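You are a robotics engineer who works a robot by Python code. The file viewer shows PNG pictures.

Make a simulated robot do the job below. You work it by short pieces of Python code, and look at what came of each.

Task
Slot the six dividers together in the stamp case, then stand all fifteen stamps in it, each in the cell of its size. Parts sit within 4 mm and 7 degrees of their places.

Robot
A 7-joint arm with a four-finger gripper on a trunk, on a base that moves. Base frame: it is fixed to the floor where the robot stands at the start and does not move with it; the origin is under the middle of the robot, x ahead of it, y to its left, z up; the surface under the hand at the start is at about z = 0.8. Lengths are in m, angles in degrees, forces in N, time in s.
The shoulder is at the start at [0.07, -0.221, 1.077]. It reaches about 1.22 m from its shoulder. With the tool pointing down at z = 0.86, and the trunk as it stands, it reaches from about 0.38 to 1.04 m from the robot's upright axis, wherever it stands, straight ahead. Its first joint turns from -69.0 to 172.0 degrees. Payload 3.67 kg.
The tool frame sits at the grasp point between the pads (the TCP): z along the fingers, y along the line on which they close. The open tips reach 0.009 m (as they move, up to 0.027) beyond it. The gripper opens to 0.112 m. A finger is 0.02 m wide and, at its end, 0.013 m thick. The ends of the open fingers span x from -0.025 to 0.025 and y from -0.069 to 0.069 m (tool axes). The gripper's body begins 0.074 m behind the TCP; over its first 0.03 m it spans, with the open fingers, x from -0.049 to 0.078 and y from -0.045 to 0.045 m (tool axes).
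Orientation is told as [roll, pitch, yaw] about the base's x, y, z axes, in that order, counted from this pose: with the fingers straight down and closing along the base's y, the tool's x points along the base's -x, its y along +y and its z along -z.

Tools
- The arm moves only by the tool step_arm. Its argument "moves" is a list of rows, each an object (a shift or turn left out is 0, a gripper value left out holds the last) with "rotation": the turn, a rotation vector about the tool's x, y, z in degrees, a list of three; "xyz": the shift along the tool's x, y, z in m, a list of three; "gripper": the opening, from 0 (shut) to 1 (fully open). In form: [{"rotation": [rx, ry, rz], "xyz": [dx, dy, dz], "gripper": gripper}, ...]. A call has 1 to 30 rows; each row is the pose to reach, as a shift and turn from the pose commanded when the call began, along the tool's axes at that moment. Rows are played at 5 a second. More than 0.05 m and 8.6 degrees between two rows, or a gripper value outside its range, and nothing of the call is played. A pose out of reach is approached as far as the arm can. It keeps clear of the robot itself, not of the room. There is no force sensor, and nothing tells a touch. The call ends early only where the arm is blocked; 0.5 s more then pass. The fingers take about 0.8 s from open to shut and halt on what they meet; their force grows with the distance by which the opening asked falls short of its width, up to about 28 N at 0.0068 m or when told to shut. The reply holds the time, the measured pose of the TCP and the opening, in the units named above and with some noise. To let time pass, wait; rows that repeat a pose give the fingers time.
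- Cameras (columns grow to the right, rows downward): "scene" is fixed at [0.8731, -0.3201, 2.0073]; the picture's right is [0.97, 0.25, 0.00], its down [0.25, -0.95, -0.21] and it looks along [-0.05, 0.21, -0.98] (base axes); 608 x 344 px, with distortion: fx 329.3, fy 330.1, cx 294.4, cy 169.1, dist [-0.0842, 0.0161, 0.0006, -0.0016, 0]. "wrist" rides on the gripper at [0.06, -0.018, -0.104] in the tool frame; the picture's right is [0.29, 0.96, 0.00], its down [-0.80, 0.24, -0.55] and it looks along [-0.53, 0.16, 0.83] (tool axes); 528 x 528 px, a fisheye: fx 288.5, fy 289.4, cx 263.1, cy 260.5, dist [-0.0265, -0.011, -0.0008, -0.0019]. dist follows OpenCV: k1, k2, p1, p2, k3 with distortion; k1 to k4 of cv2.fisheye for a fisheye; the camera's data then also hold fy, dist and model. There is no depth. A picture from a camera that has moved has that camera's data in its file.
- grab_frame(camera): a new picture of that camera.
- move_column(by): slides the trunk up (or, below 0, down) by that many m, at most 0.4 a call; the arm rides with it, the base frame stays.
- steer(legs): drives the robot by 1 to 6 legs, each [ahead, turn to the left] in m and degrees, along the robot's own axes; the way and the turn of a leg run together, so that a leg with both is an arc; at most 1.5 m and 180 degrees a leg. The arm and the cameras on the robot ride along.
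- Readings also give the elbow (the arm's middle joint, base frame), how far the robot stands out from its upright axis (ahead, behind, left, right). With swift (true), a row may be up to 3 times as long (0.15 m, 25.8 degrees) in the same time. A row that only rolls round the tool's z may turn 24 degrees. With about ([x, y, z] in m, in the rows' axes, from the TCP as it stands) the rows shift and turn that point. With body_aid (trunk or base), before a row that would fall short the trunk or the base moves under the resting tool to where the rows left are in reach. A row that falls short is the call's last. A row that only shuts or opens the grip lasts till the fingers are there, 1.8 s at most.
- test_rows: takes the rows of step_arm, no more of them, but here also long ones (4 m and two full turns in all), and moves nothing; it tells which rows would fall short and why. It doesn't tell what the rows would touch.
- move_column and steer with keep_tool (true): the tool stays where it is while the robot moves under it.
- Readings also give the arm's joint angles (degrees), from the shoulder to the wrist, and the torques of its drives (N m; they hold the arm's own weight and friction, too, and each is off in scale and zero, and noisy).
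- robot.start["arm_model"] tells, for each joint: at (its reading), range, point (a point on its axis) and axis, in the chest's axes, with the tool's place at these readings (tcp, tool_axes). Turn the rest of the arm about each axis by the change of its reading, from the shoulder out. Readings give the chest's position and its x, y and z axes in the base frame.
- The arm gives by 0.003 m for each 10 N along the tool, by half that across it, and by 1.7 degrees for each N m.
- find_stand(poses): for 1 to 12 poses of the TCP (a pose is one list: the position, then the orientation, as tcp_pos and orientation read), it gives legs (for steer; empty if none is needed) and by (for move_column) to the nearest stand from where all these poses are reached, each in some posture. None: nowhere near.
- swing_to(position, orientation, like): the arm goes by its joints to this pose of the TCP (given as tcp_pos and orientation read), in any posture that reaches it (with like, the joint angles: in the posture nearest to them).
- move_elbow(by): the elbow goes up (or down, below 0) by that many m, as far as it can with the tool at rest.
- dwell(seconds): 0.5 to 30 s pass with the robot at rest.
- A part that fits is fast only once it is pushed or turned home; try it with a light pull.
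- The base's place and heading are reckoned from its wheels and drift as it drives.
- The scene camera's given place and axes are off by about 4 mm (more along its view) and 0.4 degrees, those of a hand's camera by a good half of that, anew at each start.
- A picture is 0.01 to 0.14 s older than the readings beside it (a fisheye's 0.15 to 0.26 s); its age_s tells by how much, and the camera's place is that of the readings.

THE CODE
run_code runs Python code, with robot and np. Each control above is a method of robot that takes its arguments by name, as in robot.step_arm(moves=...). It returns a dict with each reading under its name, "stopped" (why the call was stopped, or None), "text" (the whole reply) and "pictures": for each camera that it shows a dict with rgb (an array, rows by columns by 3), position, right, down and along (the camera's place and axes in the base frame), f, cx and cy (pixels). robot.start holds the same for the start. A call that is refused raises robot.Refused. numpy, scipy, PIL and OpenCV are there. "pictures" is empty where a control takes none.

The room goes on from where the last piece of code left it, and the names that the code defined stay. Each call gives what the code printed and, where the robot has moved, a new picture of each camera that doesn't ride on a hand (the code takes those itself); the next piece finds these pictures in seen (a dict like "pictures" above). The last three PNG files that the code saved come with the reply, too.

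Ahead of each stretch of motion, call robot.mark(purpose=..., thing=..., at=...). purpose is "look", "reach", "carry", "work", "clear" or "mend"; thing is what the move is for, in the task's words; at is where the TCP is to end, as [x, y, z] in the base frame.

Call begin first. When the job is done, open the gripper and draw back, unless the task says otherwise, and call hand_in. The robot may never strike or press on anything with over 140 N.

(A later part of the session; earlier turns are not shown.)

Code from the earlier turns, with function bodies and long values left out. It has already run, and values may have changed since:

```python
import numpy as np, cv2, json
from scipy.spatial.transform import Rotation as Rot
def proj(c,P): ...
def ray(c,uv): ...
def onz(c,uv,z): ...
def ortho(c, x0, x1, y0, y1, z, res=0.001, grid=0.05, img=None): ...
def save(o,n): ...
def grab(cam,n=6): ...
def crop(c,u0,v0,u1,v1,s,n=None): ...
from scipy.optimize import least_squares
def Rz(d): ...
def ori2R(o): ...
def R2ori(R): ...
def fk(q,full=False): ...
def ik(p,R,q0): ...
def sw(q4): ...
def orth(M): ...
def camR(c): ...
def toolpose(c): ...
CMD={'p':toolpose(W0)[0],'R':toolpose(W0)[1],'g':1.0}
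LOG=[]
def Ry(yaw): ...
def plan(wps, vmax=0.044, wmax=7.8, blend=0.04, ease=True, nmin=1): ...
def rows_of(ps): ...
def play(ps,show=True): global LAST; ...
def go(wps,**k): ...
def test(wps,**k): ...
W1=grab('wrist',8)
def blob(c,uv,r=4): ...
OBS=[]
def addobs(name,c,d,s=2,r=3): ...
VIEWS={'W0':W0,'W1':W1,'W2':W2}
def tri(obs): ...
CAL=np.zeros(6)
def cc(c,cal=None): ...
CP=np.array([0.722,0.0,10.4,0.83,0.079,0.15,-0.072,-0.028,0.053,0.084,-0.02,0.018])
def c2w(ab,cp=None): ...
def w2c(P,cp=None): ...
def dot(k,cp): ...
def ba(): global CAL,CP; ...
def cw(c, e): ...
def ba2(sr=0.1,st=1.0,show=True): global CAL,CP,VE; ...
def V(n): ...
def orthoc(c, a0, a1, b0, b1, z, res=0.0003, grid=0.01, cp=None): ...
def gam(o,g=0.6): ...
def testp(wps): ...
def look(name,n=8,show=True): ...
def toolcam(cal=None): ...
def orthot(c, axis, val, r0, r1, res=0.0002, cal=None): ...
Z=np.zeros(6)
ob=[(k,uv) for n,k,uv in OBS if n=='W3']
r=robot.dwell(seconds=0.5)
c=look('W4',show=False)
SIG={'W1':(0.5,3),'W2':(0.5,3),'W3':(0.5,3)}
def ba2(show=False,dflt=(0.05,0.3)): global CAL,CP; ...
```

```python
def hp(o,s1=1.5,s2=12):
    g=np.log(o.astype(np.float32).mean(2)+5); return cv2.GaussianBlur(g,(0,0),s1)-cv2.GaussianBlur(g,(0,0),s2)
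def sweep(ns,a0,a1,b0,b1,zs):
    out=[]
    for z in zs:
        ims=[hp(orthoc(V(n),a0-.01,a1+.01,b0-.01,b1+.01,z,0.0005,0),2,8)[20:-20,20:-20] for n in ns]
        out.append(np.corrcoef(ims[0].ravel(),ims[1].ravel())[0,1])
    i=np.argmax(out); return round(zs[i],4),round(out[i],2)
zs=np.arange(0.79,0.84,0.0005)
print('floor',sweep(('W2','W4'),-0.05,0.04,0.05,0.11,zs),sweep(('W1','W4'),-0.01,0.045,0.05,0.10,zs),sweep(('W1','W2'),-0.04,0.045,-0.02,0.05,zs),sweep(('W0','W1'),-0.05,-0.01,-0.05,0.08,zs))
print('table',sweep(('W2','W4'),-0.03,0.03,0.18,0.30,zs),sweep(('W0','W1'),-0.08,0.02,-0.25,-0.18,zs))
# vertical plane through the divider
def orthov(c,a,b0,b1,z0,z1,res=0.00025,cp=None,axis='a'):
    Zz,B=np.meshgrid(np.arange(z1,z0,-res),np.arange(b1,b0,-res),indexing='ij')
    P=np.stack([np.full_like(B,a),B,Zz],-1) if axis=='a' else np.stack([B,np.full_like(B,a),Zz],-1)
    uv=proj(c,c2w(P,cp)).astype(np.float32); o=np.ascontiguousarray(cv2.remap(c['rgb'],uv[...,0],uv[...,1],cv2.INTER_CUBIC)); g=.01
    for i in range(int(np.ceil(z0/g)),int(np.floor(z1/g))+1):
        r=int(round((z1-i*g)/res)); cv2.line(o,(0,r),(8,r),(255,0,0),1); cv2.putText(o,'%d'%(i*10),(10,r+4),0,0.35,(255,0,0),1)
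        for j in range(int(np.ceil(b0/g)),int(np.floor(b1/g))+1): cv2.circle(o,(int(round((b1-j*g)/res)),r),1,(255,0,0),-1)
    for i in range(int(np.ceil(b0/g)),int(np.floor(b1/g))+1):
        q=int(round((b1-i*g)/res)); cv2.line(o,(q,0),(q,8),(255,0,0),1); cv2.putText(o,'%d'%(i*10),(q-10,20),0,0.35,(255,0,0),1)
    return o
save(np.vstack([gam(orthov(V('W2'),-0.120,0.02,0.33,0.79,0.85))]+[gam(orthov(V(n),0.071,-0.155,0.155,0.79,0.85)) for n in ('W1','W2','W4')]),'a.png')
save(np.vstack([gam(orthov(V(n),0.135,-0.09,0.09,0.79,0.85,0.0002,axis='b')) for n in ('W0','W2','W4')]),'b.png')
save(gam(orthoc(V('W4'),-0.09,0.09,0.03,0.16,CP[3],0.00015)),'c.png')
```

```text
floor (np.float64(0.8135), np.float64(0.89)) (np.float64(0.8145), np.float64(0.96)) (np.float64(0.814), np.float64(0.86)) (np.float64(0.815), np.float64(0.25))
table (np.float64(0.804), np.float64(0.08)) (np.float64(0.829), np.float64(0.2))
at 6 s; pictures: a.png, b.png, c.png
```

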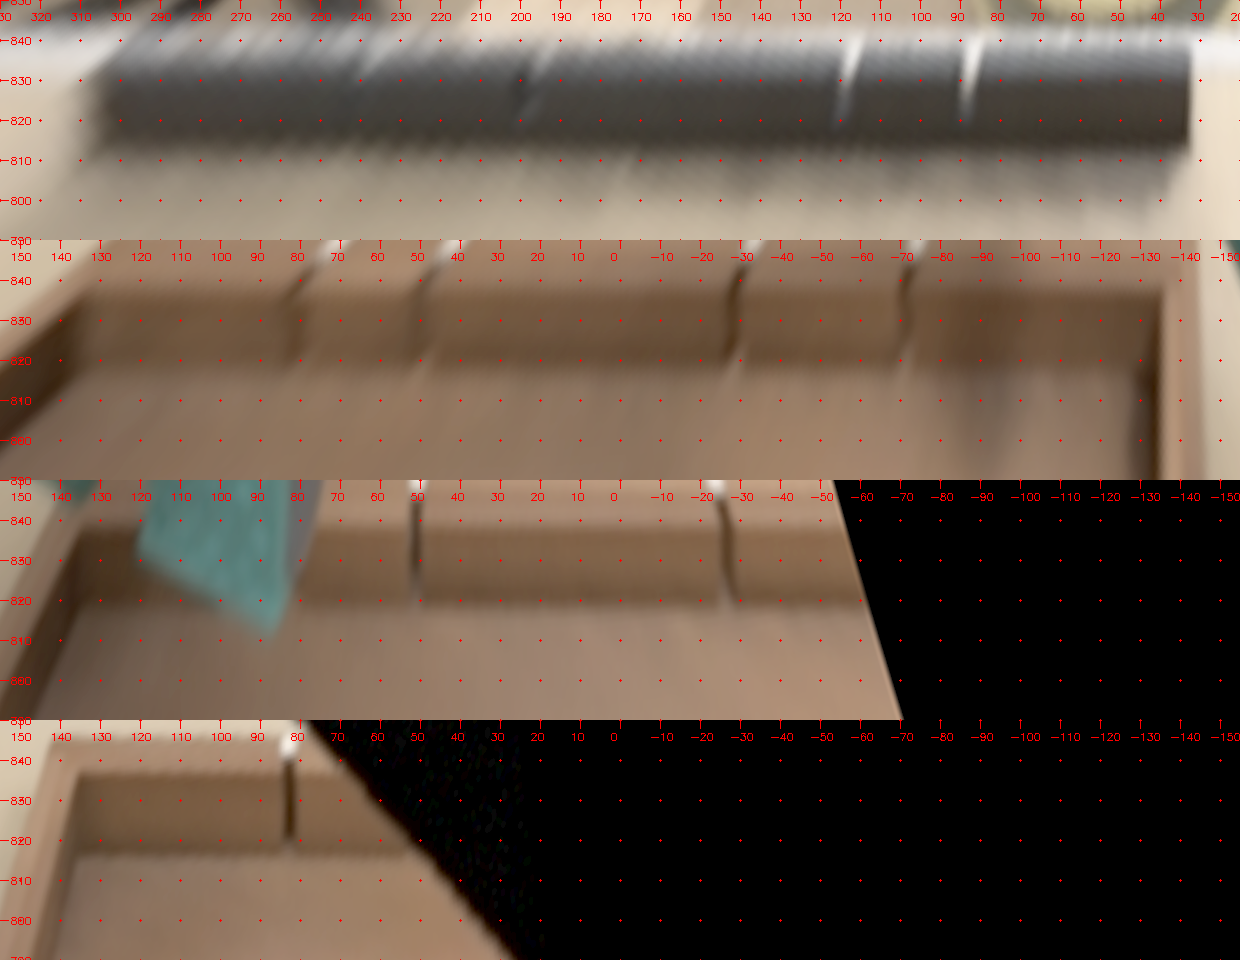

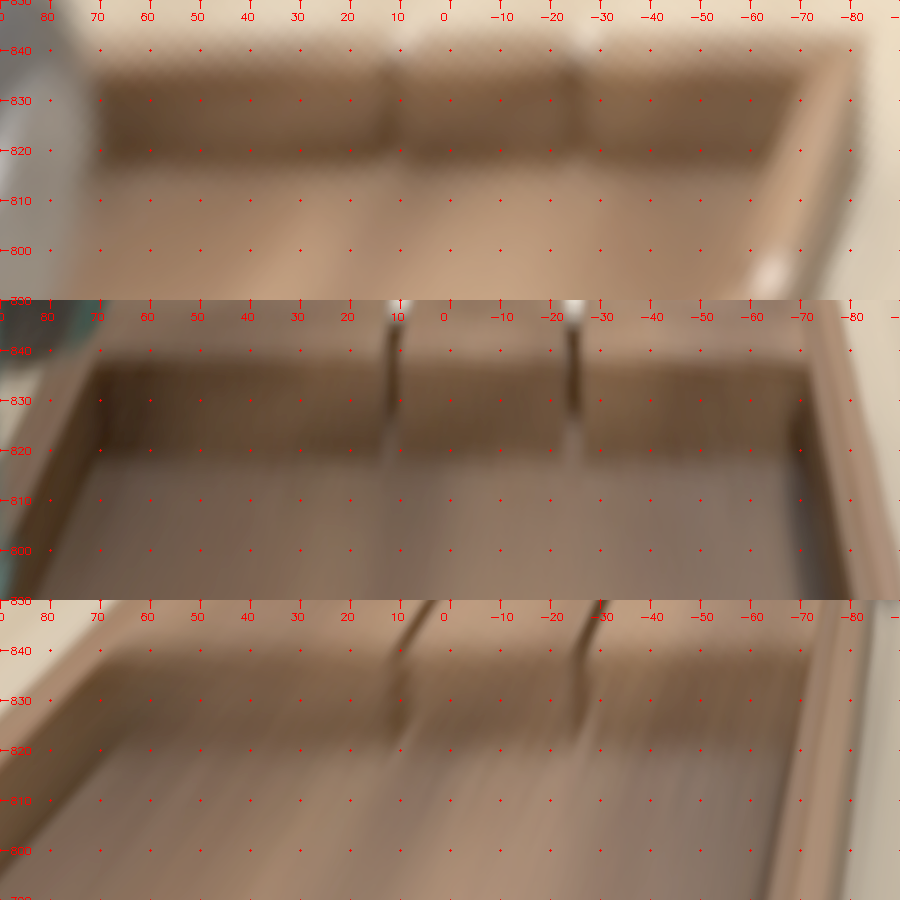

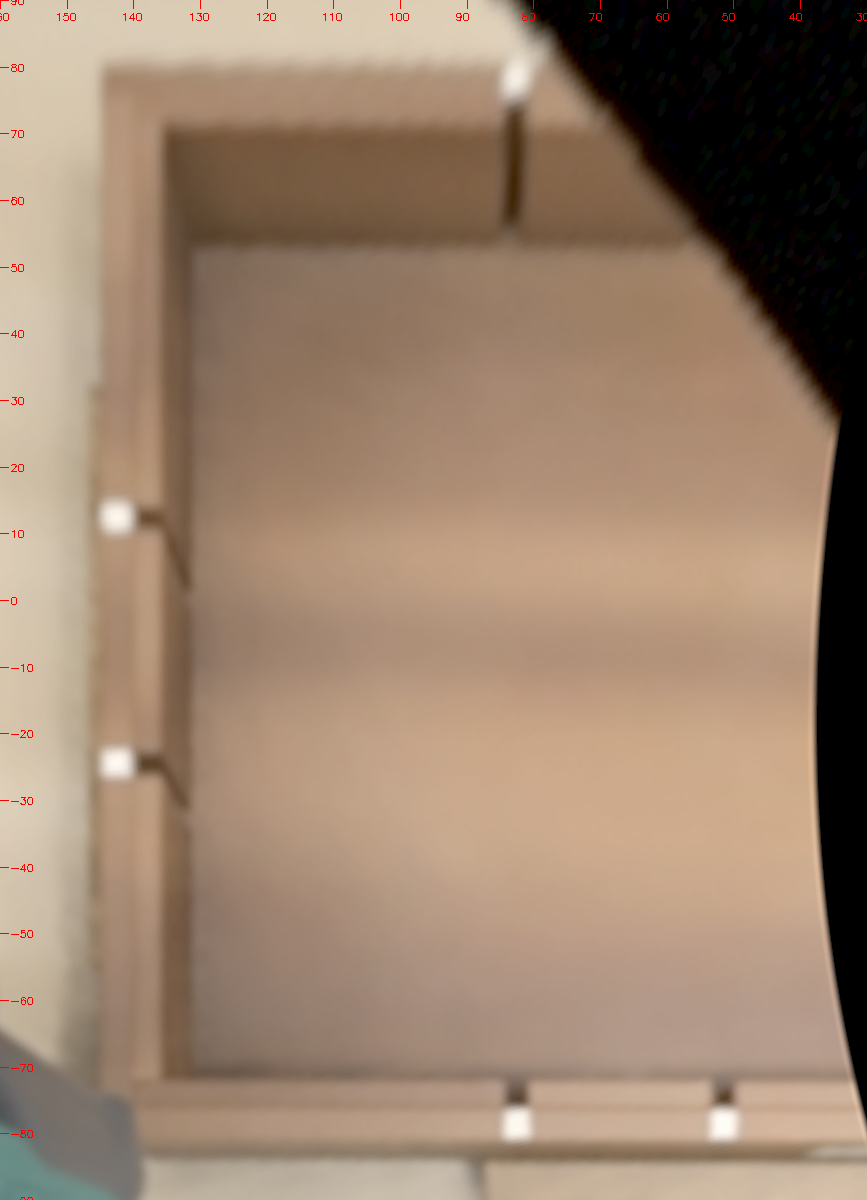

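```python
t=toolcam()
for x in (0.09,0.10,0.11,0.115,0.12,0.13):
    print(x,[proj(t,[x,0,z]).round(0).tolist() for z in (0.013,0.02,0.033,0.04)])
# widths of groove and divider from darkness profiles
o=orthoc(V('W4'),-0.035,0.025,0.137,0.139,CP[3],0.0001,0).astype(float).mean((1,2)); A=np.arange(0.025,-0.035,-0.0001)[:len(o)]
print(o[95:160:3].round(0)); print(o[465:530:3].round(0))
o=orthoc(V('W4'),-0.0745,-0.0725,0.045,0.09,CP[3],0.0001,0).astype(float).mean((0,2)); print(o[45:110:3].round(0)); print(o[355:420:3].round(0))
o=orthoc(V('W4'),-0.127,-0.114,0.05,0.08,0.831,0.0001,0).astype(float).mean((1,2)); print(o[::3].round(0))
```

```text
0.09 [[326.0, 38.0], [323.0, 40.0], [317.0, 45.0], [315.0, 47.0]]
0.1 [[333.0, 19.0], [329.0, 22.0], [323.0, 28.0], [321.0, 30.0]]
0.11 [[340.0, 1.0], [336.0, 5.0], [329.0, 12.0], [326.0, 15.0]]
0.115 [[343.0, -7.0], [339.0, -3.0], [332.0, 4.0], [329.0, 8.0]]
0.12 [[346.0, -15.0], [341.0, -10.0], [335.0, -3.0], [331.0, 1.0]]
0.13 [[351.0, -29.0], [347.0, -24.0], [340.0, -16.0], [336.0, -12.0]]
[109. 106. 102.  97.  88.  79.  70.  59.  50.  44.  41.  40.  43.  50.  58.  66.  77.  87.  94. 100. 106. 109.]
[ 96.  94.  90.  82.  73.  63.  52.  44.  36.  32.  31.  33.  36.  44.  55.  66.  80.  91. 100. 109. 113. 116.]
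[115. 111. 104.  94.  81.  69.  58.  50.  47.  46.  46.  46.  47.  52.  63.  76.  93. 106. 118. 124. 127. 129.]
[140. 137. 128. 116. 102.  86.  73.  62.  55.  52.  49.  47.  49.  56.  66.  82.  98. 112. 124. 131. 135. 137.]
[147. 140. 131. 122. 112. 103.  95.  88.  82.  78.  75.  73.  70.  67.  63.  57.  50.  43.  39.  41.  49.  60.  72.  82.  89.  92.  93.  94.  97. 105. 119.
 136. 154. 168. 178. 183. 185. 186. 186. 184. 181. 178. 176. 179.]
at 6 s; pictures: none, as the robot has not moved
```

```python
def plan(wps,vmax=0.044,wmax=7.8,blend=0.04,ease=True,nmin=1):
    P=[CMD['p']];Rs=[CMD['R']];G=[CMD['g']];Vv=[]
    for w in wps:
        P.append(np.array(w[0],float)); Rs.append(Rs[-1] if w[1] is None else (Ry(w[1]) if np.isscalar(w[1]) else w[1])); G.append(G[-1] if len(w)<3 or w[2] is None else w[2]); Vv.append(w[3] if len(w)>3 else vmax)
    P=np.array(P); n=len(P)
    rv=[Rot.from_matrix(Rs[i+1]@Rs[i].T).as_rotvec() for i in range(n-1)]
    L=np.linalg.norm(np.diff(P,axis=0),axis=1)
    D=np.array([max(L[i]/Vv[i],np.degrees(np.linalg.norm(rv[i]))/wmax,1e-3) for i in range(n-1)]); T=np.r_[0,np.cumsum(D)]
    hw=[0]+[min(0.45*D[i-1],0.45*D[i],blend/max(L[i-1]/D[i-1],L[i]/D[i],1e-6)) for i in range(1,n-1)]+[0]
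    def ramp(t,t0,h):
        if h<=1e-9: return max(t-t0,0)
        return 0 if t<t0-h else (t-t0 if t>t0+h else (t-t0+h)**2/(4*h))
    def at(t):
        s=np.array([(ramp(t,T[i],hw[i])-ramp(t,T[i+1],hw[i+1]))/D[i] for i in range(n-1)])
        p=P[0]+s@np.diff(P,axis=0); R=Rs[0]
        for i in range(n-1): R=Rot.from_rotvec(rv[i]*s[i]).as_matrix()@R
        return p,R,G[0]+s@np.diff(G)
    tot=T[-1]
    if ease and tot>1.0:
        w=np.r_[0.5,np.ones(max(int(np.ceil(tot-1.45)),0)),0.6,0.28,0.07]
    else:
        w=np.ones(max(int(np.ceil(tot)),nmin))
    ts=np.cumsum(w)/w.sum()*tot
    return [at(t) for t in ts]
def truepose(): return toolpose(robot.grab_frame(camera='wrist')['pictures']['wrist'])
def err():
    p,R=truepose(); return p-CMD['p'],Rot.from_matrix(R@CMD['R'].T).as_rotvec()
def perr():
    e,r=err(); print('true-cmd (case axes) mm',((e@Rz(CP[2]))*1000).round(2),'deg',np.degrees(r@Rz(CP[2])).round(2))
def grip(g): return play([(CMD['p'].copy(),CMD['R'].copy(),g)])
perr()
e,_=err()
tg=c2w([-0.1212,0.137,0.845])-e*0.7
robot.mark(purpose='reach',thing='near long divider',at=tg.tolist())
go([(tg+[0,0,0.03],CP[2]+90,0.25,0.03),(tg,CP[2]+90,0.2,0.02)])
perr(); look('W5')
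```

```text
true-cmd (case axes) mm [ 1.15 -0.58 -0.91] deg [-0.16  0.18  0.09]
t 7.7 cmd [0.5834 0.1138 0.8456] [  0.     0.   100.11] meas [0.5822, 0.1149, 0.8466] [0.0, 0.0, 100.2] w 0.0228 q [139.0, -6.3, 37.2, 113.2, -35.5, -34.7, -36.8] tq [29.61, 17.36, 7.19, -7.66, -0.01, 0.04, 0.02]
true-cmd (case axes) mm [ 0.26 -0.62  0.58] deg [-0.01  0.09  0.14]
W5 tool [0.5838 0.1132 0.8462] [  0.09   0.01 100.25]
at 8 s; pictures: scene, w.png
```

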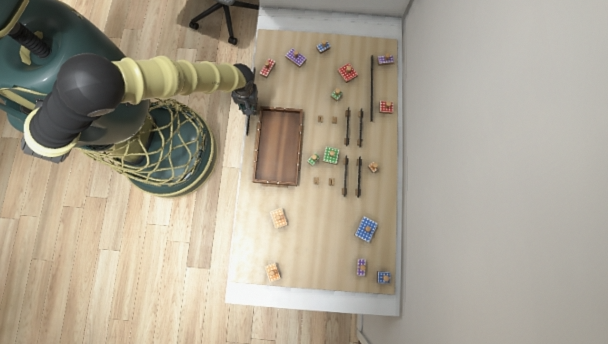

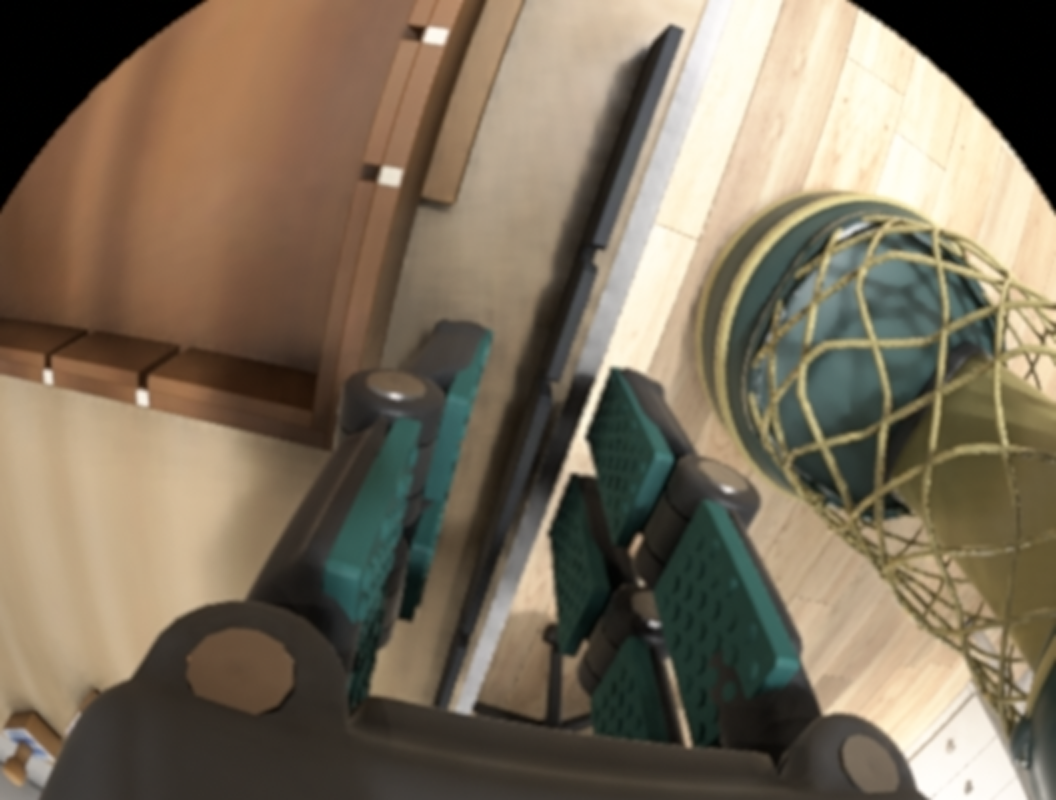

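```python
addobs('W5',VIEWS['W5'],{'N2':(435,36),'N3':(390,176),'L0':(143,398),'L1':(48,376)},r=6)
SIG['W5']=(0.1,0.5)
ba2()
save(np.vstack([gam(orthoc(V(n),-0.14,-0.105,0.02,0.33,z,0.00025)) for z in (0.829,0.832) for n in ('W4','W5')]),'a.png')
save(np.hstack([gam(orthot(VIEWS['W5'],'z',z,(-0.1,0.12),(-0.03,0.03),0.0002,Z)) for z in (0.015,0.0265)]),'b.png')
```

```text
CP [ 0.7273 -0.0004 10.1104  0.8369  0.0785  0.1425 -0.0706 -0.0275  0.0515  0.0824 -0.0244  0.0125] 
CAL [-0.12 -0.07  0.22  1.25  1.01  0.69] rms px 0.059
W0 [-0.   -0.01  0.01  0.04  0.03  0.03]
W1 [-0.14  0.47  0.11  1.34 -0.16  0.76]
W2 [-0.19 -0.18 -1.04  0.19 -3.21 -0.3 ]
W3 [-0.01 -0.04  0.01 -1.23 -0.94  0.29]
W4 [-0.01  0.02 -0.   -0.28 -0.07  0.01]
W5 [ 0.03 -0.05 -0.02  0.67  0.23 -0.14]
at 8 s; pictures: a.png, b.png
```

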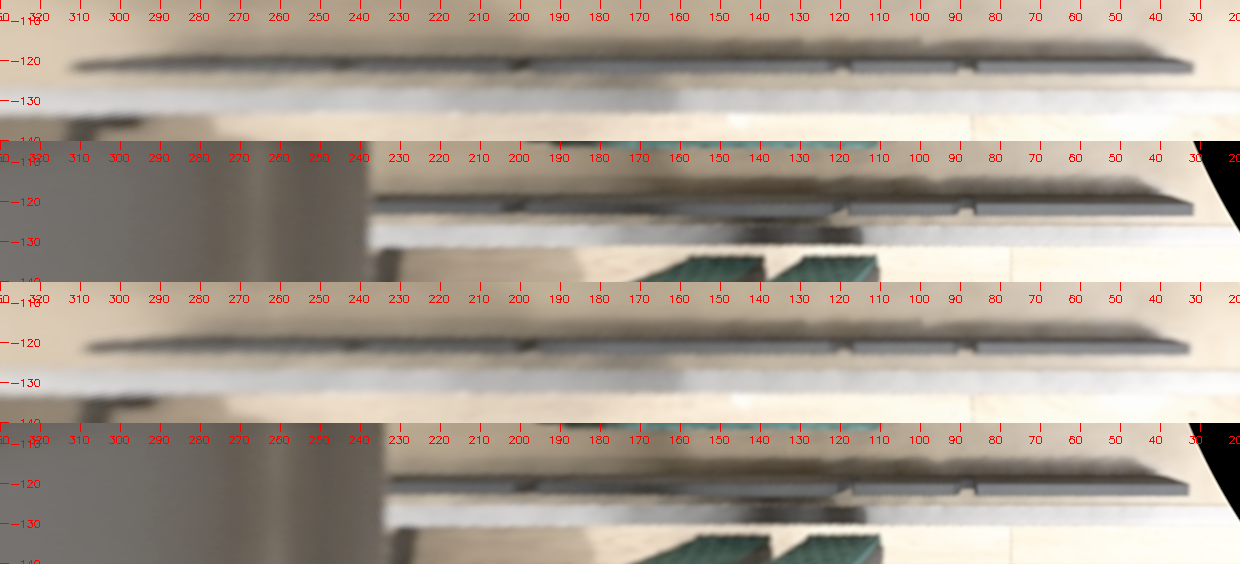

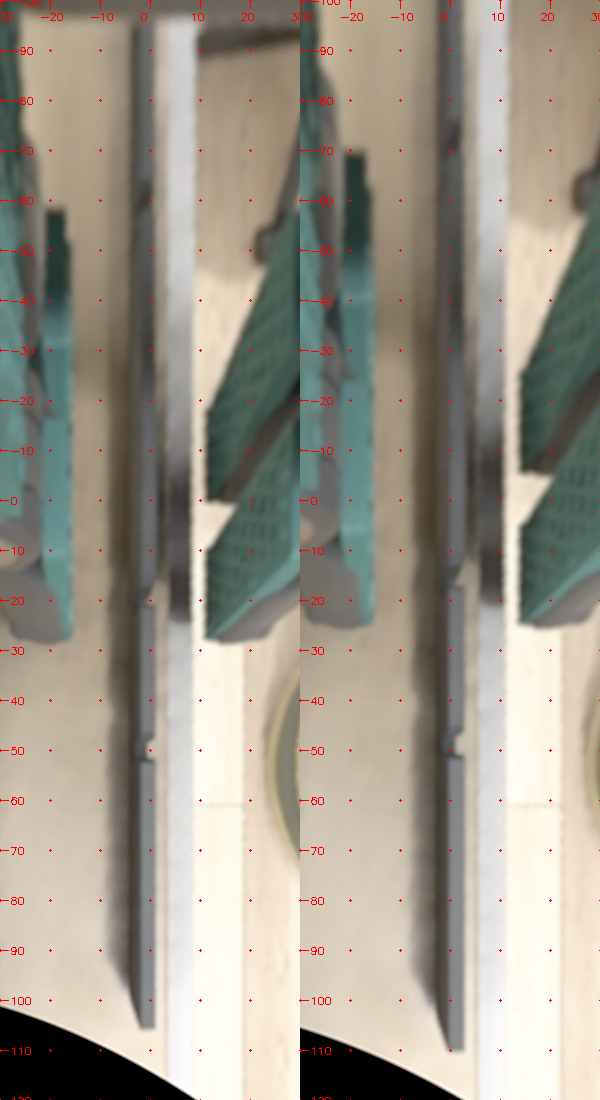

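```python
grip(0.0)
look('W6',show=False); perr()
print(LAST['gripper_width'])
save(np.hstack([gam(orthot(VIEWS['W6'],'z',z,(-0.1,0.12),(-0.03,0.03),0.0002,Z)) for z in (0.016,0.027)]),'b.png')
crop(VIEWS['W6'],130,0,430,400,3,'w.png');
```

```text
t 8.5 cmd [0.5834 0.1138 0.8456] [  0.     0.   100.11] meas [0.5823, 0.1152, 0.8464] [0.0, 0.0, 100.2] w 0.0033 q [139.0, -6.3, 37.2, 113.2, -35.5, -34.7, -36.8] tq [30.84, 17.57, 7.56, -7.86, 0.0, 0.0, 0.07]
W6 tool [0.5838 0.1136 0.846 ] [  0.11   0.   100.24]
true-cmd (case axes) mm [ 0.41 -0.23  0.39] deg [-0.    0.11  0.13]
0.0033
at 9 s; pictures: scene, b.png, w.png
```

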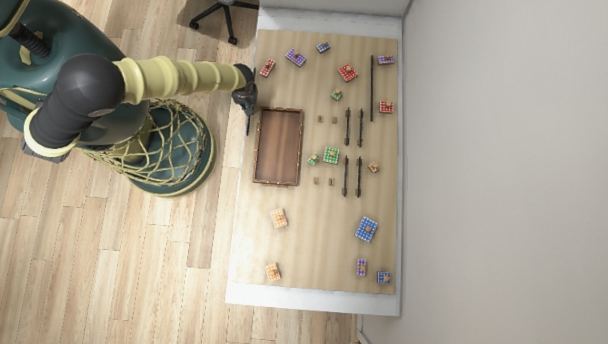

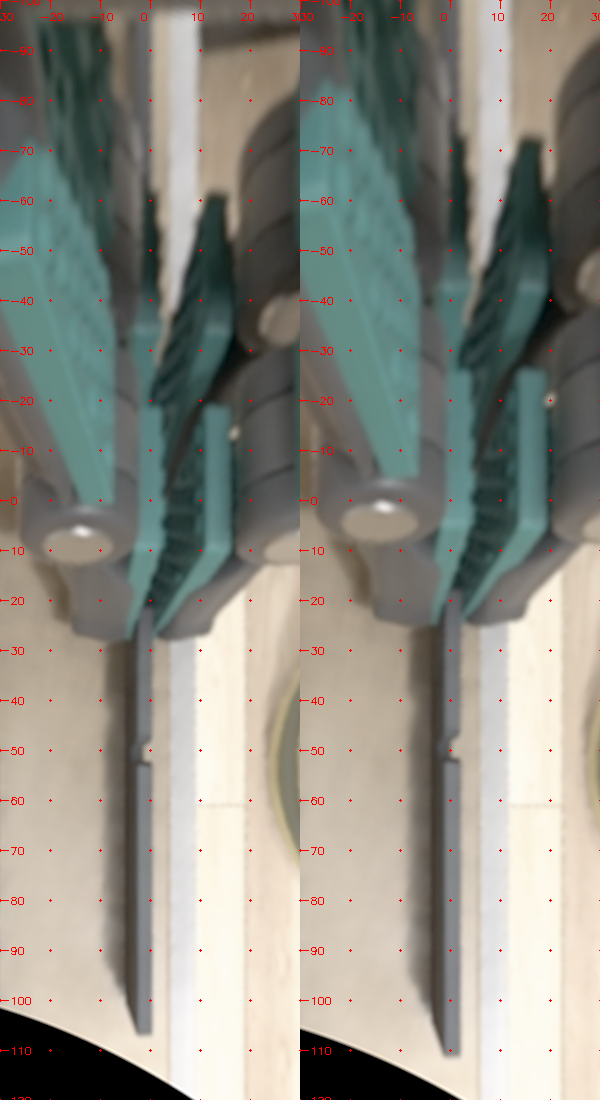

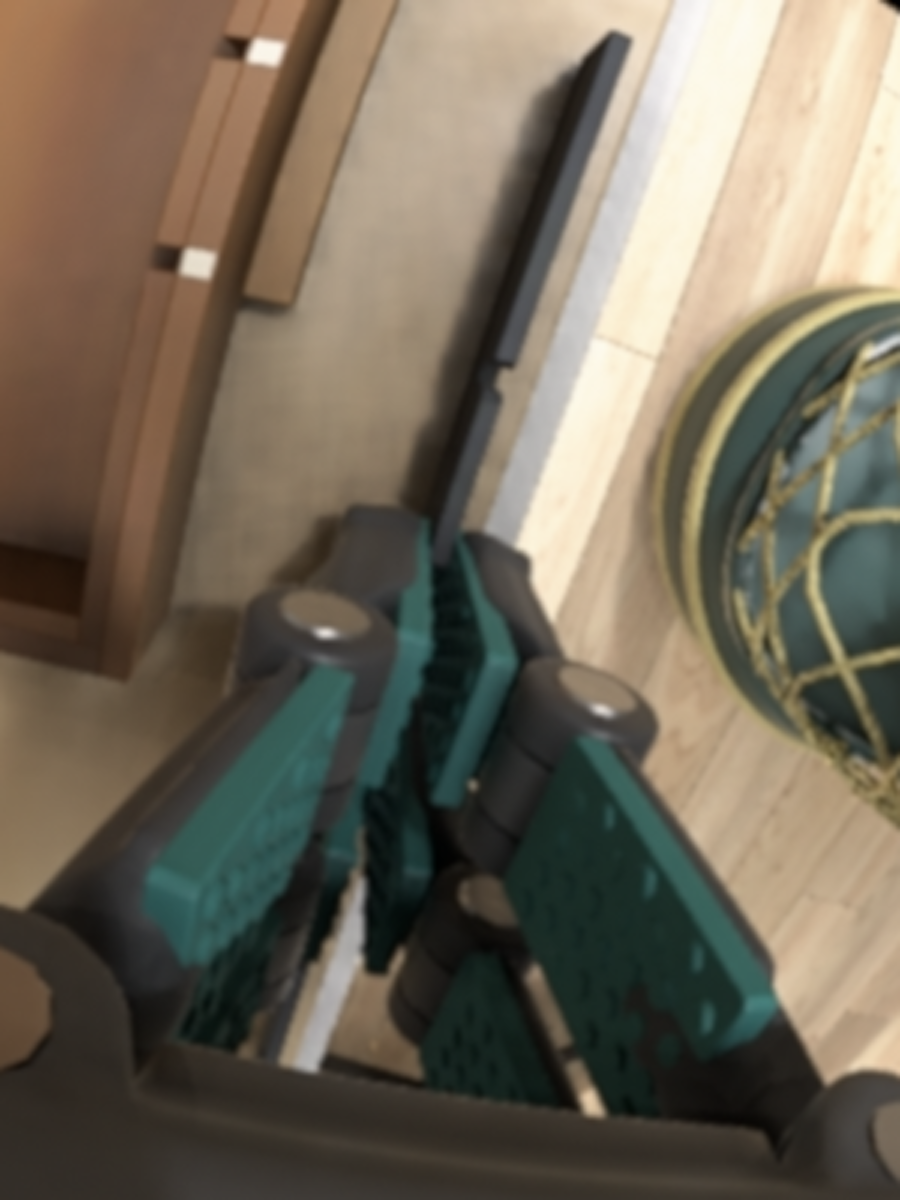

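```python
def px(u,v,s=2): return (np.array([u,v],float)+.5)/s-.5
print('knob top',tri([(V('W0'),px(572,541)),(V('W1'),px(183,116))]))
print('block corner',tri([(V('W0'),px(518,504)),(V('W1'),px(188,70))]))
print('block corner',tri([(V('W0'),px(605,481)),(V('W1'),px(285,89))]))
crop(W1,65,20,160,100,10,'a.png');
```

```text
knob top (array([ 0.79946145, -0.2586608 ,  0.85501192]), [array([-0.28,  0.54]), array([ 0.86, -0.37])])
block corner (array([ 0.7987224 , -0.29582301,  0.8259402 ]), [array([ 0.01, -0.02]), array([-0.03,  0.01])])
block corner (array([ 0.76404116, -0.24515472,  0.82745005]), [array([-0.17,  0.25]), array([ 0.45, -0.13])])
at 9 s; pictures: a.png
```

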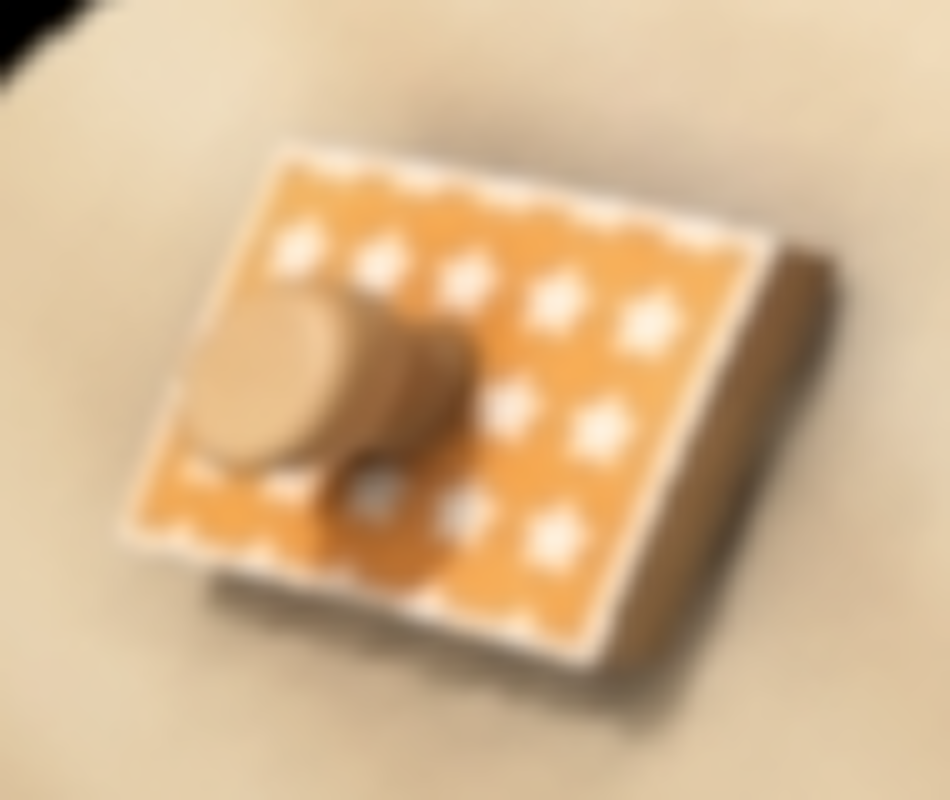

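```python
TH=CP[2]
tg=c2w([-0.0244,0.0337,0.880])
robot.mark(purpose='carry',thing='long divider to its grooves in the stamp case',at=c2w([-0.0244,0.0337,0.85]).tolist())
p0=CMD['p'].copy()
go([(p0+[0,0,0.05],TH+90,0,0.03),(c2w([-0.075,0.085,0.925]),TH,0),(tg+[0,0,0.03],TH-90,0),(tg,TH-90,0,0.015)],wmax=8.2,blend=0.02)
robot.dwell(seconds=0.5)
perr(); look('W7')
```

```text
t 14.6 cmd [0.6974 0.0285 0.88  ] [  0.     0.   -79.89] meas [0.6946, 0.0292, 0.881] [0.0, 0.1, -79.9] w 0.0033 q [143.6, -13.9, 17.0, 104.0, 1.2, -37.4, 100.7] tq [32.44, 17.61, -2.06, -8.59, 0.06, 0.03, 0.06]
true-cmd (case axes) mm [0.1  0.28 1.33] deg [ 0.1  -0.1   0.03]
W7 tool [0.6974 0.0288 0.8813] [  0.1    0.1  -79.86]
at 15 s; pictures: scene, w.png
```

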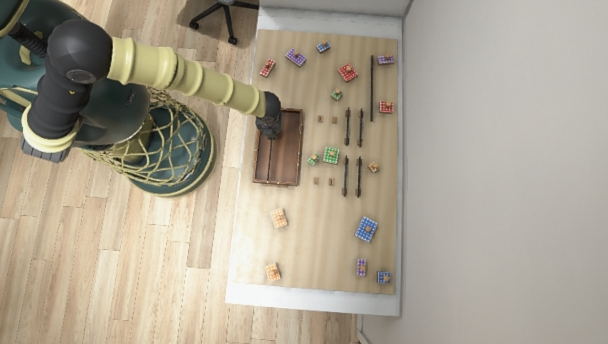

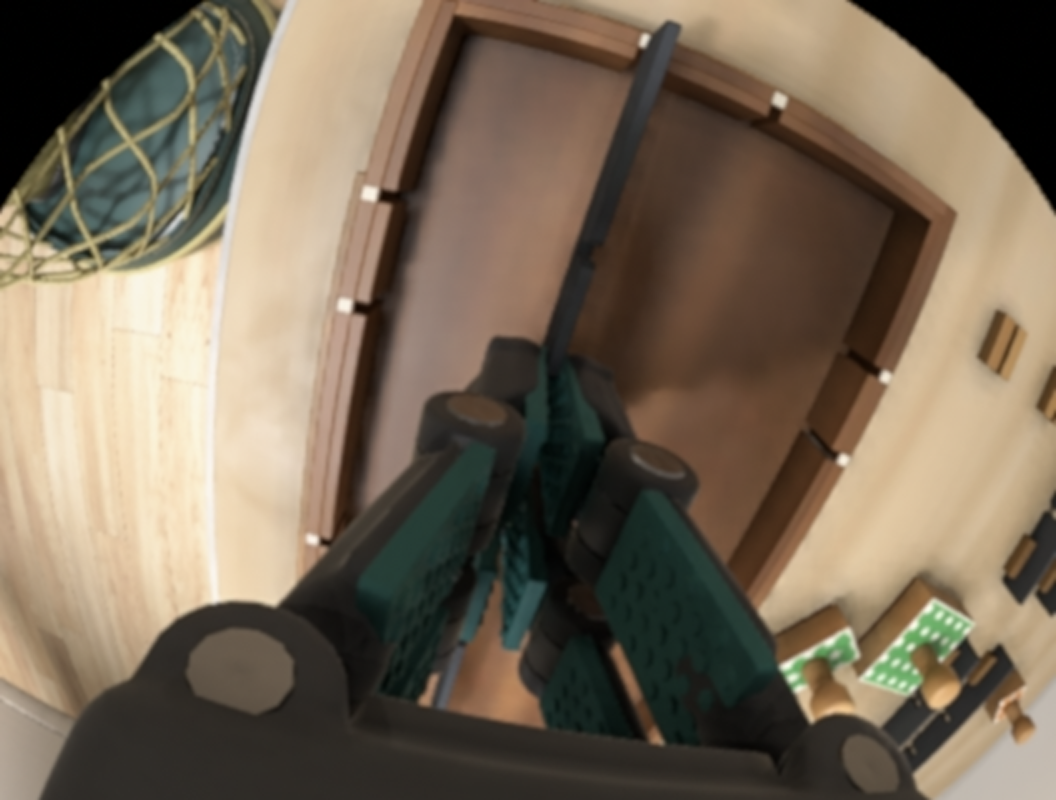

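```python
def blob(c,uv,r=4):
    img=c['rgb'].astype(float).min(2); u,v=uv
    for it in range(3):
        u0,v0=int(round(u)),int(round(v)); va,ua=max(v0-r,0),max(u0-r,0); sub=img[va:v0+r+1,ua:u0+r+1]
        thr=sub.max()-0.4*(sub.max()-np.percentile(sub,40)); 
        w=np.clip(sub-thr,0,0.25*(sub.max()-np.percentile(sub,40))); n,lab=cv2.connectedComponents((w>0).astype(np.uint8)); k=lab.flat[np.argmax(sub)]; w=w*(lab==k)
        yy,xx=np.mgrid[va:va+sub.shape[0],ua:ua+sub.shape[1]]; u,v=(w*xx).sum()/w.sum(),(w*yy).sum()/w.sum()
    return np.array([u,v])
addobs('W7',VIEWS['W7'],{'N3':(370,193),'N2':(345,305),'N1':(312,540),'L1':(779,100),'F3':(885,377),'F2':(843,460)},r=6)
ba2()
def resid(n): 
    print([(k,(proj(V(n),dot(k,CP))-uv).round(2).tolist()) for nn,k,uv in OBS if nn==n])
resid('W7');resid('W5')
c=VIEWS['W7']
save(np.hstack([gam(orthot(VIEWS[n],'z',z,(-0.11,0.12),(-0.015,0.015),0.0002,CAL),0.5) for z in (0.016,0.036) for n in ('W6','W7')]),'b.png')
save(gam(crop(c,290,0,410,75,10),0.6),'a.png')
```

```text
CP [ 0.7273 -0.0007 10.0291  0.8374  0.0785  0.1424 -0.0705 -0.0275  0.0515  0.0824 -0.0244  0.0125] 
CAL [-0.08 -0.11  0.25  1.33  0.9   0.62] rms px 0.059
W0 [ 0.03 -0.01 -0.    0.05  0.08  0.17]
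W1 [-0.11  0.42  0.05  1.   -0.22  1.1 ]
W2 [-0.17 -0.19 -1.07  0.1  -3.32  0.03]
W3 [-0.03 -0.03 -0.03 -1.18 -0.87  0.61]
W4 [-0.    0.01 -0.02 -0.27 -0.09  0.24]
W5 [ 0.04 -0.06 -0.05  0.72  0.21  0.19]
W7 [ 0.    0.03  0.04 -0.04 -0.03 -0.49]
[('N3', [-0.07, -0.06]), ('N2', [0.0, -0.03]), ('N1', [0.12, 0.05]), ('L1', [-0.01, 0.02]), ('F3', [-0.06, 0.05]), ('F2', [0.0, -0.04])]
[('N2', [0.04, 0.01]), ('N3', [-0.04, -0.01]), ('L0', [-0.04, -0.04]), ('L1', [0.04, 0.04])]
at 15 s; pictures: b.png, a.png
```

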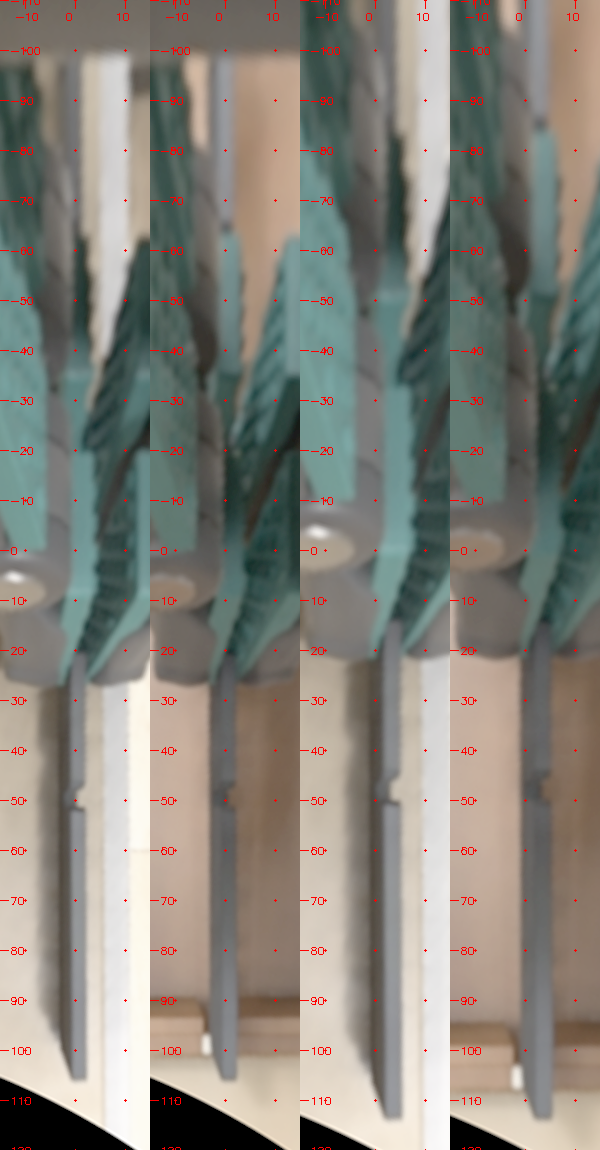

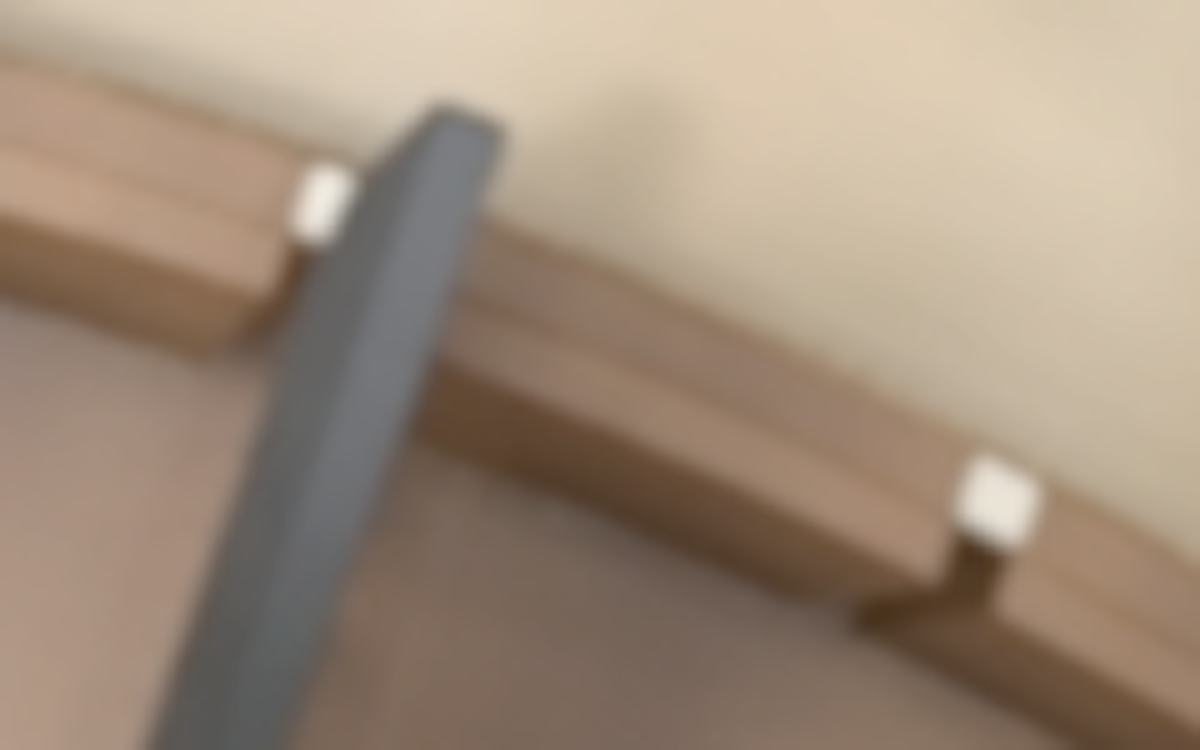

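```python
from scipy.ndimage import map_coordinates, gaussian_filter1d
def samp(c,cam,P,ch=None):
    uv=proj(cam,P); img=c['rgb'].astype(float); img=img[...,ch] if ch is not None else img.mean(2)
    return map_coordinates(img,[uv[...,1],uv[...,0]],order=3,mode='nearest')
def edge(prof,ts,lo,hi,sign):
    g=np.gradient(gaussian_filter1d(prof,2))*sign; m=(ts>=lo)&(ts<=hi); i=np.argmax(np.where(m,g,-1e9))
    w=np.clip(g-0.5*g[i],0,None); a=i
    while a>0 and w[a]>0: a-=1
    b=i
    while b<len(w)-1 and w[b]>0: b+=1
    return (w[a:b+1]*ts[a:b+1]).sum()/w[a:b+1].sum()
def yprof(c,x0,x1,z,ch=0):
    ys=np.arange(-0.008,0.008,0.00005); X,Y=np.meshgrid(np.arange(x0,x1,0.0003),ys,indexing='ij')
    return ys*1000,samp(c,toolcam(),np.stack([X,Y,np.full_like(X,z)],-1),ch).mean(0)
for n in ('W6','W7'):
  for x0,x1 in ((-0.095,-0.085),(-0.085,-0.075),(0.03,0.044),(0.055,0.065),(0.065,0.075),(0.075,0.085),(0.085,0.095)):
    ys,p=yprof(VIEWS[n],x0,x1,0.016); y2,p2=yprof(VIEWS[n],x0,x1,0.036); y3,p3=yprof(VIEWS[n],x0,x1,0.016,2)
    print(n,x0,'top far edge %.2f'%edge(p,ys,0.5,3,1),'top near edge %.2f'%edge(p3,ys,-2,-0.3,1),'bottom near edge %.2f'%edge(p2,ys,-3,1,-1))
c=VIEWS['W7']; xs=np.arange(0.1,0.112,0.00005); X,Y=np.meshgrid(xs,np.arange(-0.0003,0.0012,0.0002),indexing='ij')
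print('end',edge(samp(c,toolcam(),np.stack([X,Y,np.full_like(X,0.016)],-1),0).mean(1),xs*1000,100,112,1))
def tool2case(n,Pt):
    # point in the (calibrated) tool frame -> case frame, through the fitted camera of view n
    t=toolcam(); v=V(n); Pc=(np.asarray(Pt,float)-t['position'])@camR(t)
    return w2c(Pc@camR(v).T+v['position'])
print((tool2case('W7',[[0.106,0,0.036],[0,0,0.036],[-0.173,0,0.036],[0,0,0]])*1000).round(2), CP[10]*1000)
print((tool2case('W6' if 0 else 'W5',[[0.106,0,0.016]])*1000).round(2))
```

```text
W6 -0.095 top far edge 1.42 top near edge -1.50 bottom near edge 2.02
W6 -0.085 top far edge 1.42 top near edge -1.25 bottom near edge 2.14
W6 0.03 top far edge 2.08 top near edge -0.93 bottom near edge -1.46
W6 0.055 top far edge 2.17 top near edge -0.84 bottom near edge -1.33
W6 0.065 top far edge 2.23 top near edge -0.78 bottom near edge -1.32
W6 0.075 top far edge 2.22 top near edge -0.73 bottom near edge -1.28
W6 0.085 top far edge 2.28 top near edge -0.67 bottom near edge -1.23
code27:12: RuntimeWarning: invalid value encountered in scalar divide
  return (w[a:b+1]*ts[a:b+1]).sum()/w[a:b+1].sum()
W7 -0.095 top far edge 2.09 top near edge -1.52 bottom near edge nan
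W7 -0.085 top far edge 2.34 top near edge -1.47 bottom near edge nan
W7 0.03 top far edge 2.17 top near edge -0.63 bottom near edge -1.16
W7 0.055 top far edge 2.26 top near edge -2.13 bottom near edge -1.06
W7 0.065 top far edge 2.32 top near edge -0.24 bottom near edge -1.03
W7 0.075 top far edge 2.49 top near edge -0.51 bottom near edge -1.01
W7 0.085 top far edge 3.26 top near edge -0.55 bottom near edge -1.00
end 106.18044951382973
[[ -24.59  140.37  845.02]
 [ -24.3    34.37  844.82]
 [ -23.83 -138.63  844.5 ]
 [ -24.34   34.3   880.82]] -24.4287041099879
[[-120.34   31.32  830.39]]
at 15 s; pictures: none, as the robot has not moved
```

```python
import matplotlib; matplotlib.use('Agg'); import matplotlib.pyplot as plt
fig,ax=plt.subplots(1,3,figsize=(15,5))
for a,n in zip(ax,('W5','W6','W7')):
    for x0 in (0.03,0.06,0.08):
        ys,p=yprof(VIEWS[n],x0,x0+0.01,0.016,0); a.plot(ys,p)
    a.grid(); a.set_title(n); a.set_xticks(range(-8,9))
plt.savefig('a.png',dpi=80); plt.close()
save(np.hstack([gam(orthot(VIEWS[n],'z',0.016,(0.088,0.11),(-0.008,0.006),0.00004,CAL),0.5) for n in ('W5','W6','W7')]),'b.png')
print(toolcam()['position'])
```

```text
Traceback (most recent call last):
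  File "code28", line 2, in <module>
    import matplotlib; matplotlib.use('Agg'); import matplotlib.pyplot as plt
    ^^^^^^^^^^^^^^^^^
ModuleNotFoundError: No module named 'matplotlib'
at 15 s; pictures: none, as the robot has not moved
```

```python
for n in ('W5','W6','W7'):
    ys,p=yprof(VIEWS[n],0.06,0.075,0.016,0); print(n,p[60:230:5].round(0))
print(ys[60:230:5].round(2))
save(np.hstack([gam(orthot(VIEWS[n],'z',0.016,(0.088,0.11),(-0.008,0.006),0.00004,CAL),0.5) for n in ('W5','W6','W7')]),'b.png')
print(toolcam()['position'])
```

```text
W5 [ 77.  72.  68.  65.  62.  58.  55.  52.  49.  43.  37.  31.  28.  29.  30.  32.  33.  34.  38.  48.  60.  73.  82.  87.  89.  89.  89.  88.  89.  91.  99.
 116. 139. 162.]
W6 [ 63.  60.  57.  55.  52.  47.  41.  34.  29.  27.  28.  30.  31.  32.  34.  39.  48.  60.  72.  81.  85.  86.  86.  86.  86.  86.  89.  97. 114. 136. 157.
 171. 178. 181.]
W7 [136. 136. 135. 134. 131. 123. 109.  90.  70.  55.  47.  44.  44.  44.  44.  42.  41.  40.  39.  39.  40.  40.  40.  40.  40.  41.  42.  44.  48.  53.  59.
  64.  67.  68.]
[-5.   -4.75 -4.5  -4.25 -4.   -3.75 -3.5  -3.25 -3.   -2.75 -2.5  -2.25 -2.   -1.75 -1.5  -1.25 -1.   -0.75 -0.5  -0.25 -0.    0.25  0.5   0.75  1.    1.25
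  1.5   1.75  2.    2.25  2.5   2.75  3.    3.25]
[ 0.0593429  -0.01640742 -0.10398421]
at 15 s; pictures: b.png
```

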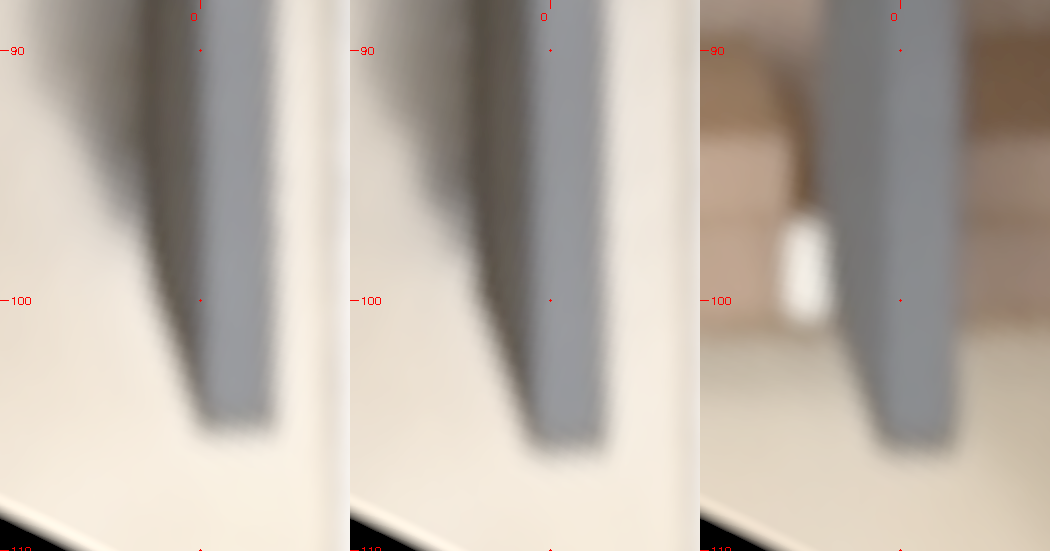

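```python
def fitview(n,r=6,skip=(),init=None):
    # find the visible dots by prediction, fit this view's pose to the case
    c=VIEWS[n]; VE[n]=np.zeros(6) if init is None else np.array(init,float); obs=[]
    for k in ['N0','N1','N2','N3','F0','F1','F2','F3','R0','R1','L0','L1']:
        if k in skip: continue
        v=V(n); P=dot(k,CP); uv=proj(v,P)
        if not(5<uv[0]<523 and 5<uv[1]<523) or np.hypot(uv[0]-263,uv[1]-260)>292: continue
        b=blob(c,uv,r); val=c['rgb'][int(round(b[1])),int(round(b[0]))].astype(float)
        if np.isfinite(b).all() and np.linalg.norm(b-uv)<r-2 and val.min()>165 and val.min()/val.max()>0.84: obs.append((k,b))
    c0=cc(c)
    def f(e): 
        v=cw(c0,e); return np.r_[np.ravel([(proj(v,dot(k,CP))-b)/0.1 for k,b in obs]),e[:3]/0.1,e[3:]/1.0]
    s=least_squares(f,VE[n],loss='soft_l1',f_scale=2); VE[n]=s.x
    print(n,'dots',[(k,float(round(np.linalg.norm(x)*0.1,2))) for (k,b),x in zip(obs,s.fun[:-6].reshape(-1,2))],'VE',s.x.round(2)); return obs
def nudge(da=0,db=0,dz=0,dyaw=0,g=None,v=0.004,**k):
    p=CMD['p']+Rz(CP[2])@np.array([da,db,dz])/1000
    return go([(p,Rz(dyaw)@CMD['R'],g,v)],**k)
HELD=np.array([[0.1058,0.00097,0.0354],[0,0.00048,0.0354],[-0.1714,-0.00031,0.0354]])
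nudge(-0.61,-1.5,-6,0.11)
robot.dwell(seconds=0.5)
perr(); look('W8',show=False); fitview('W8',skip=('L0',))
print((tool2case('W8',HELD)*1000).round(2))
save(gam(crop(VIEWS['W8'],290,0,410,75,10),0.6),'a.png')
```

```text
t 16.6 cmd [0.6971 0.0269 0.874 ] [  0.     0.   -79.78] meas [0.6964, 0.0265, 0.8753] [0.0, 0.1, -79.9] w 0.0033 q [143.2, -13.9, 16.8, 104.1, 1.2, -36.9, 100.5] tq [31.62, 17.18, -1.27, -9.7, 0.28, 0.06, -0.09]
true-cmd (case axes) mm [ 0.72  0.47 -0.24] deg [ 0.03  0.02 -0.13]
W8 tool [0.6977 0.0275 0.8738] [ -0.02   0.03 -79.91]
W8 dots [('N1', 0.27), ('N2', 0.11), ('N3', 0.11), ('F2', 0.08), ('F3', 0.05), ('L1', 0.02)] VE [ 0.08 -0.06  0.12  0.04 -1.17  0.88]
[[ -23.52  137.84  839.37]
 [ -23.67   32.04  839.19]
 [ -23.92 -139.36  838.9 ]]
at 17 s; pictures: scene, a.png
```

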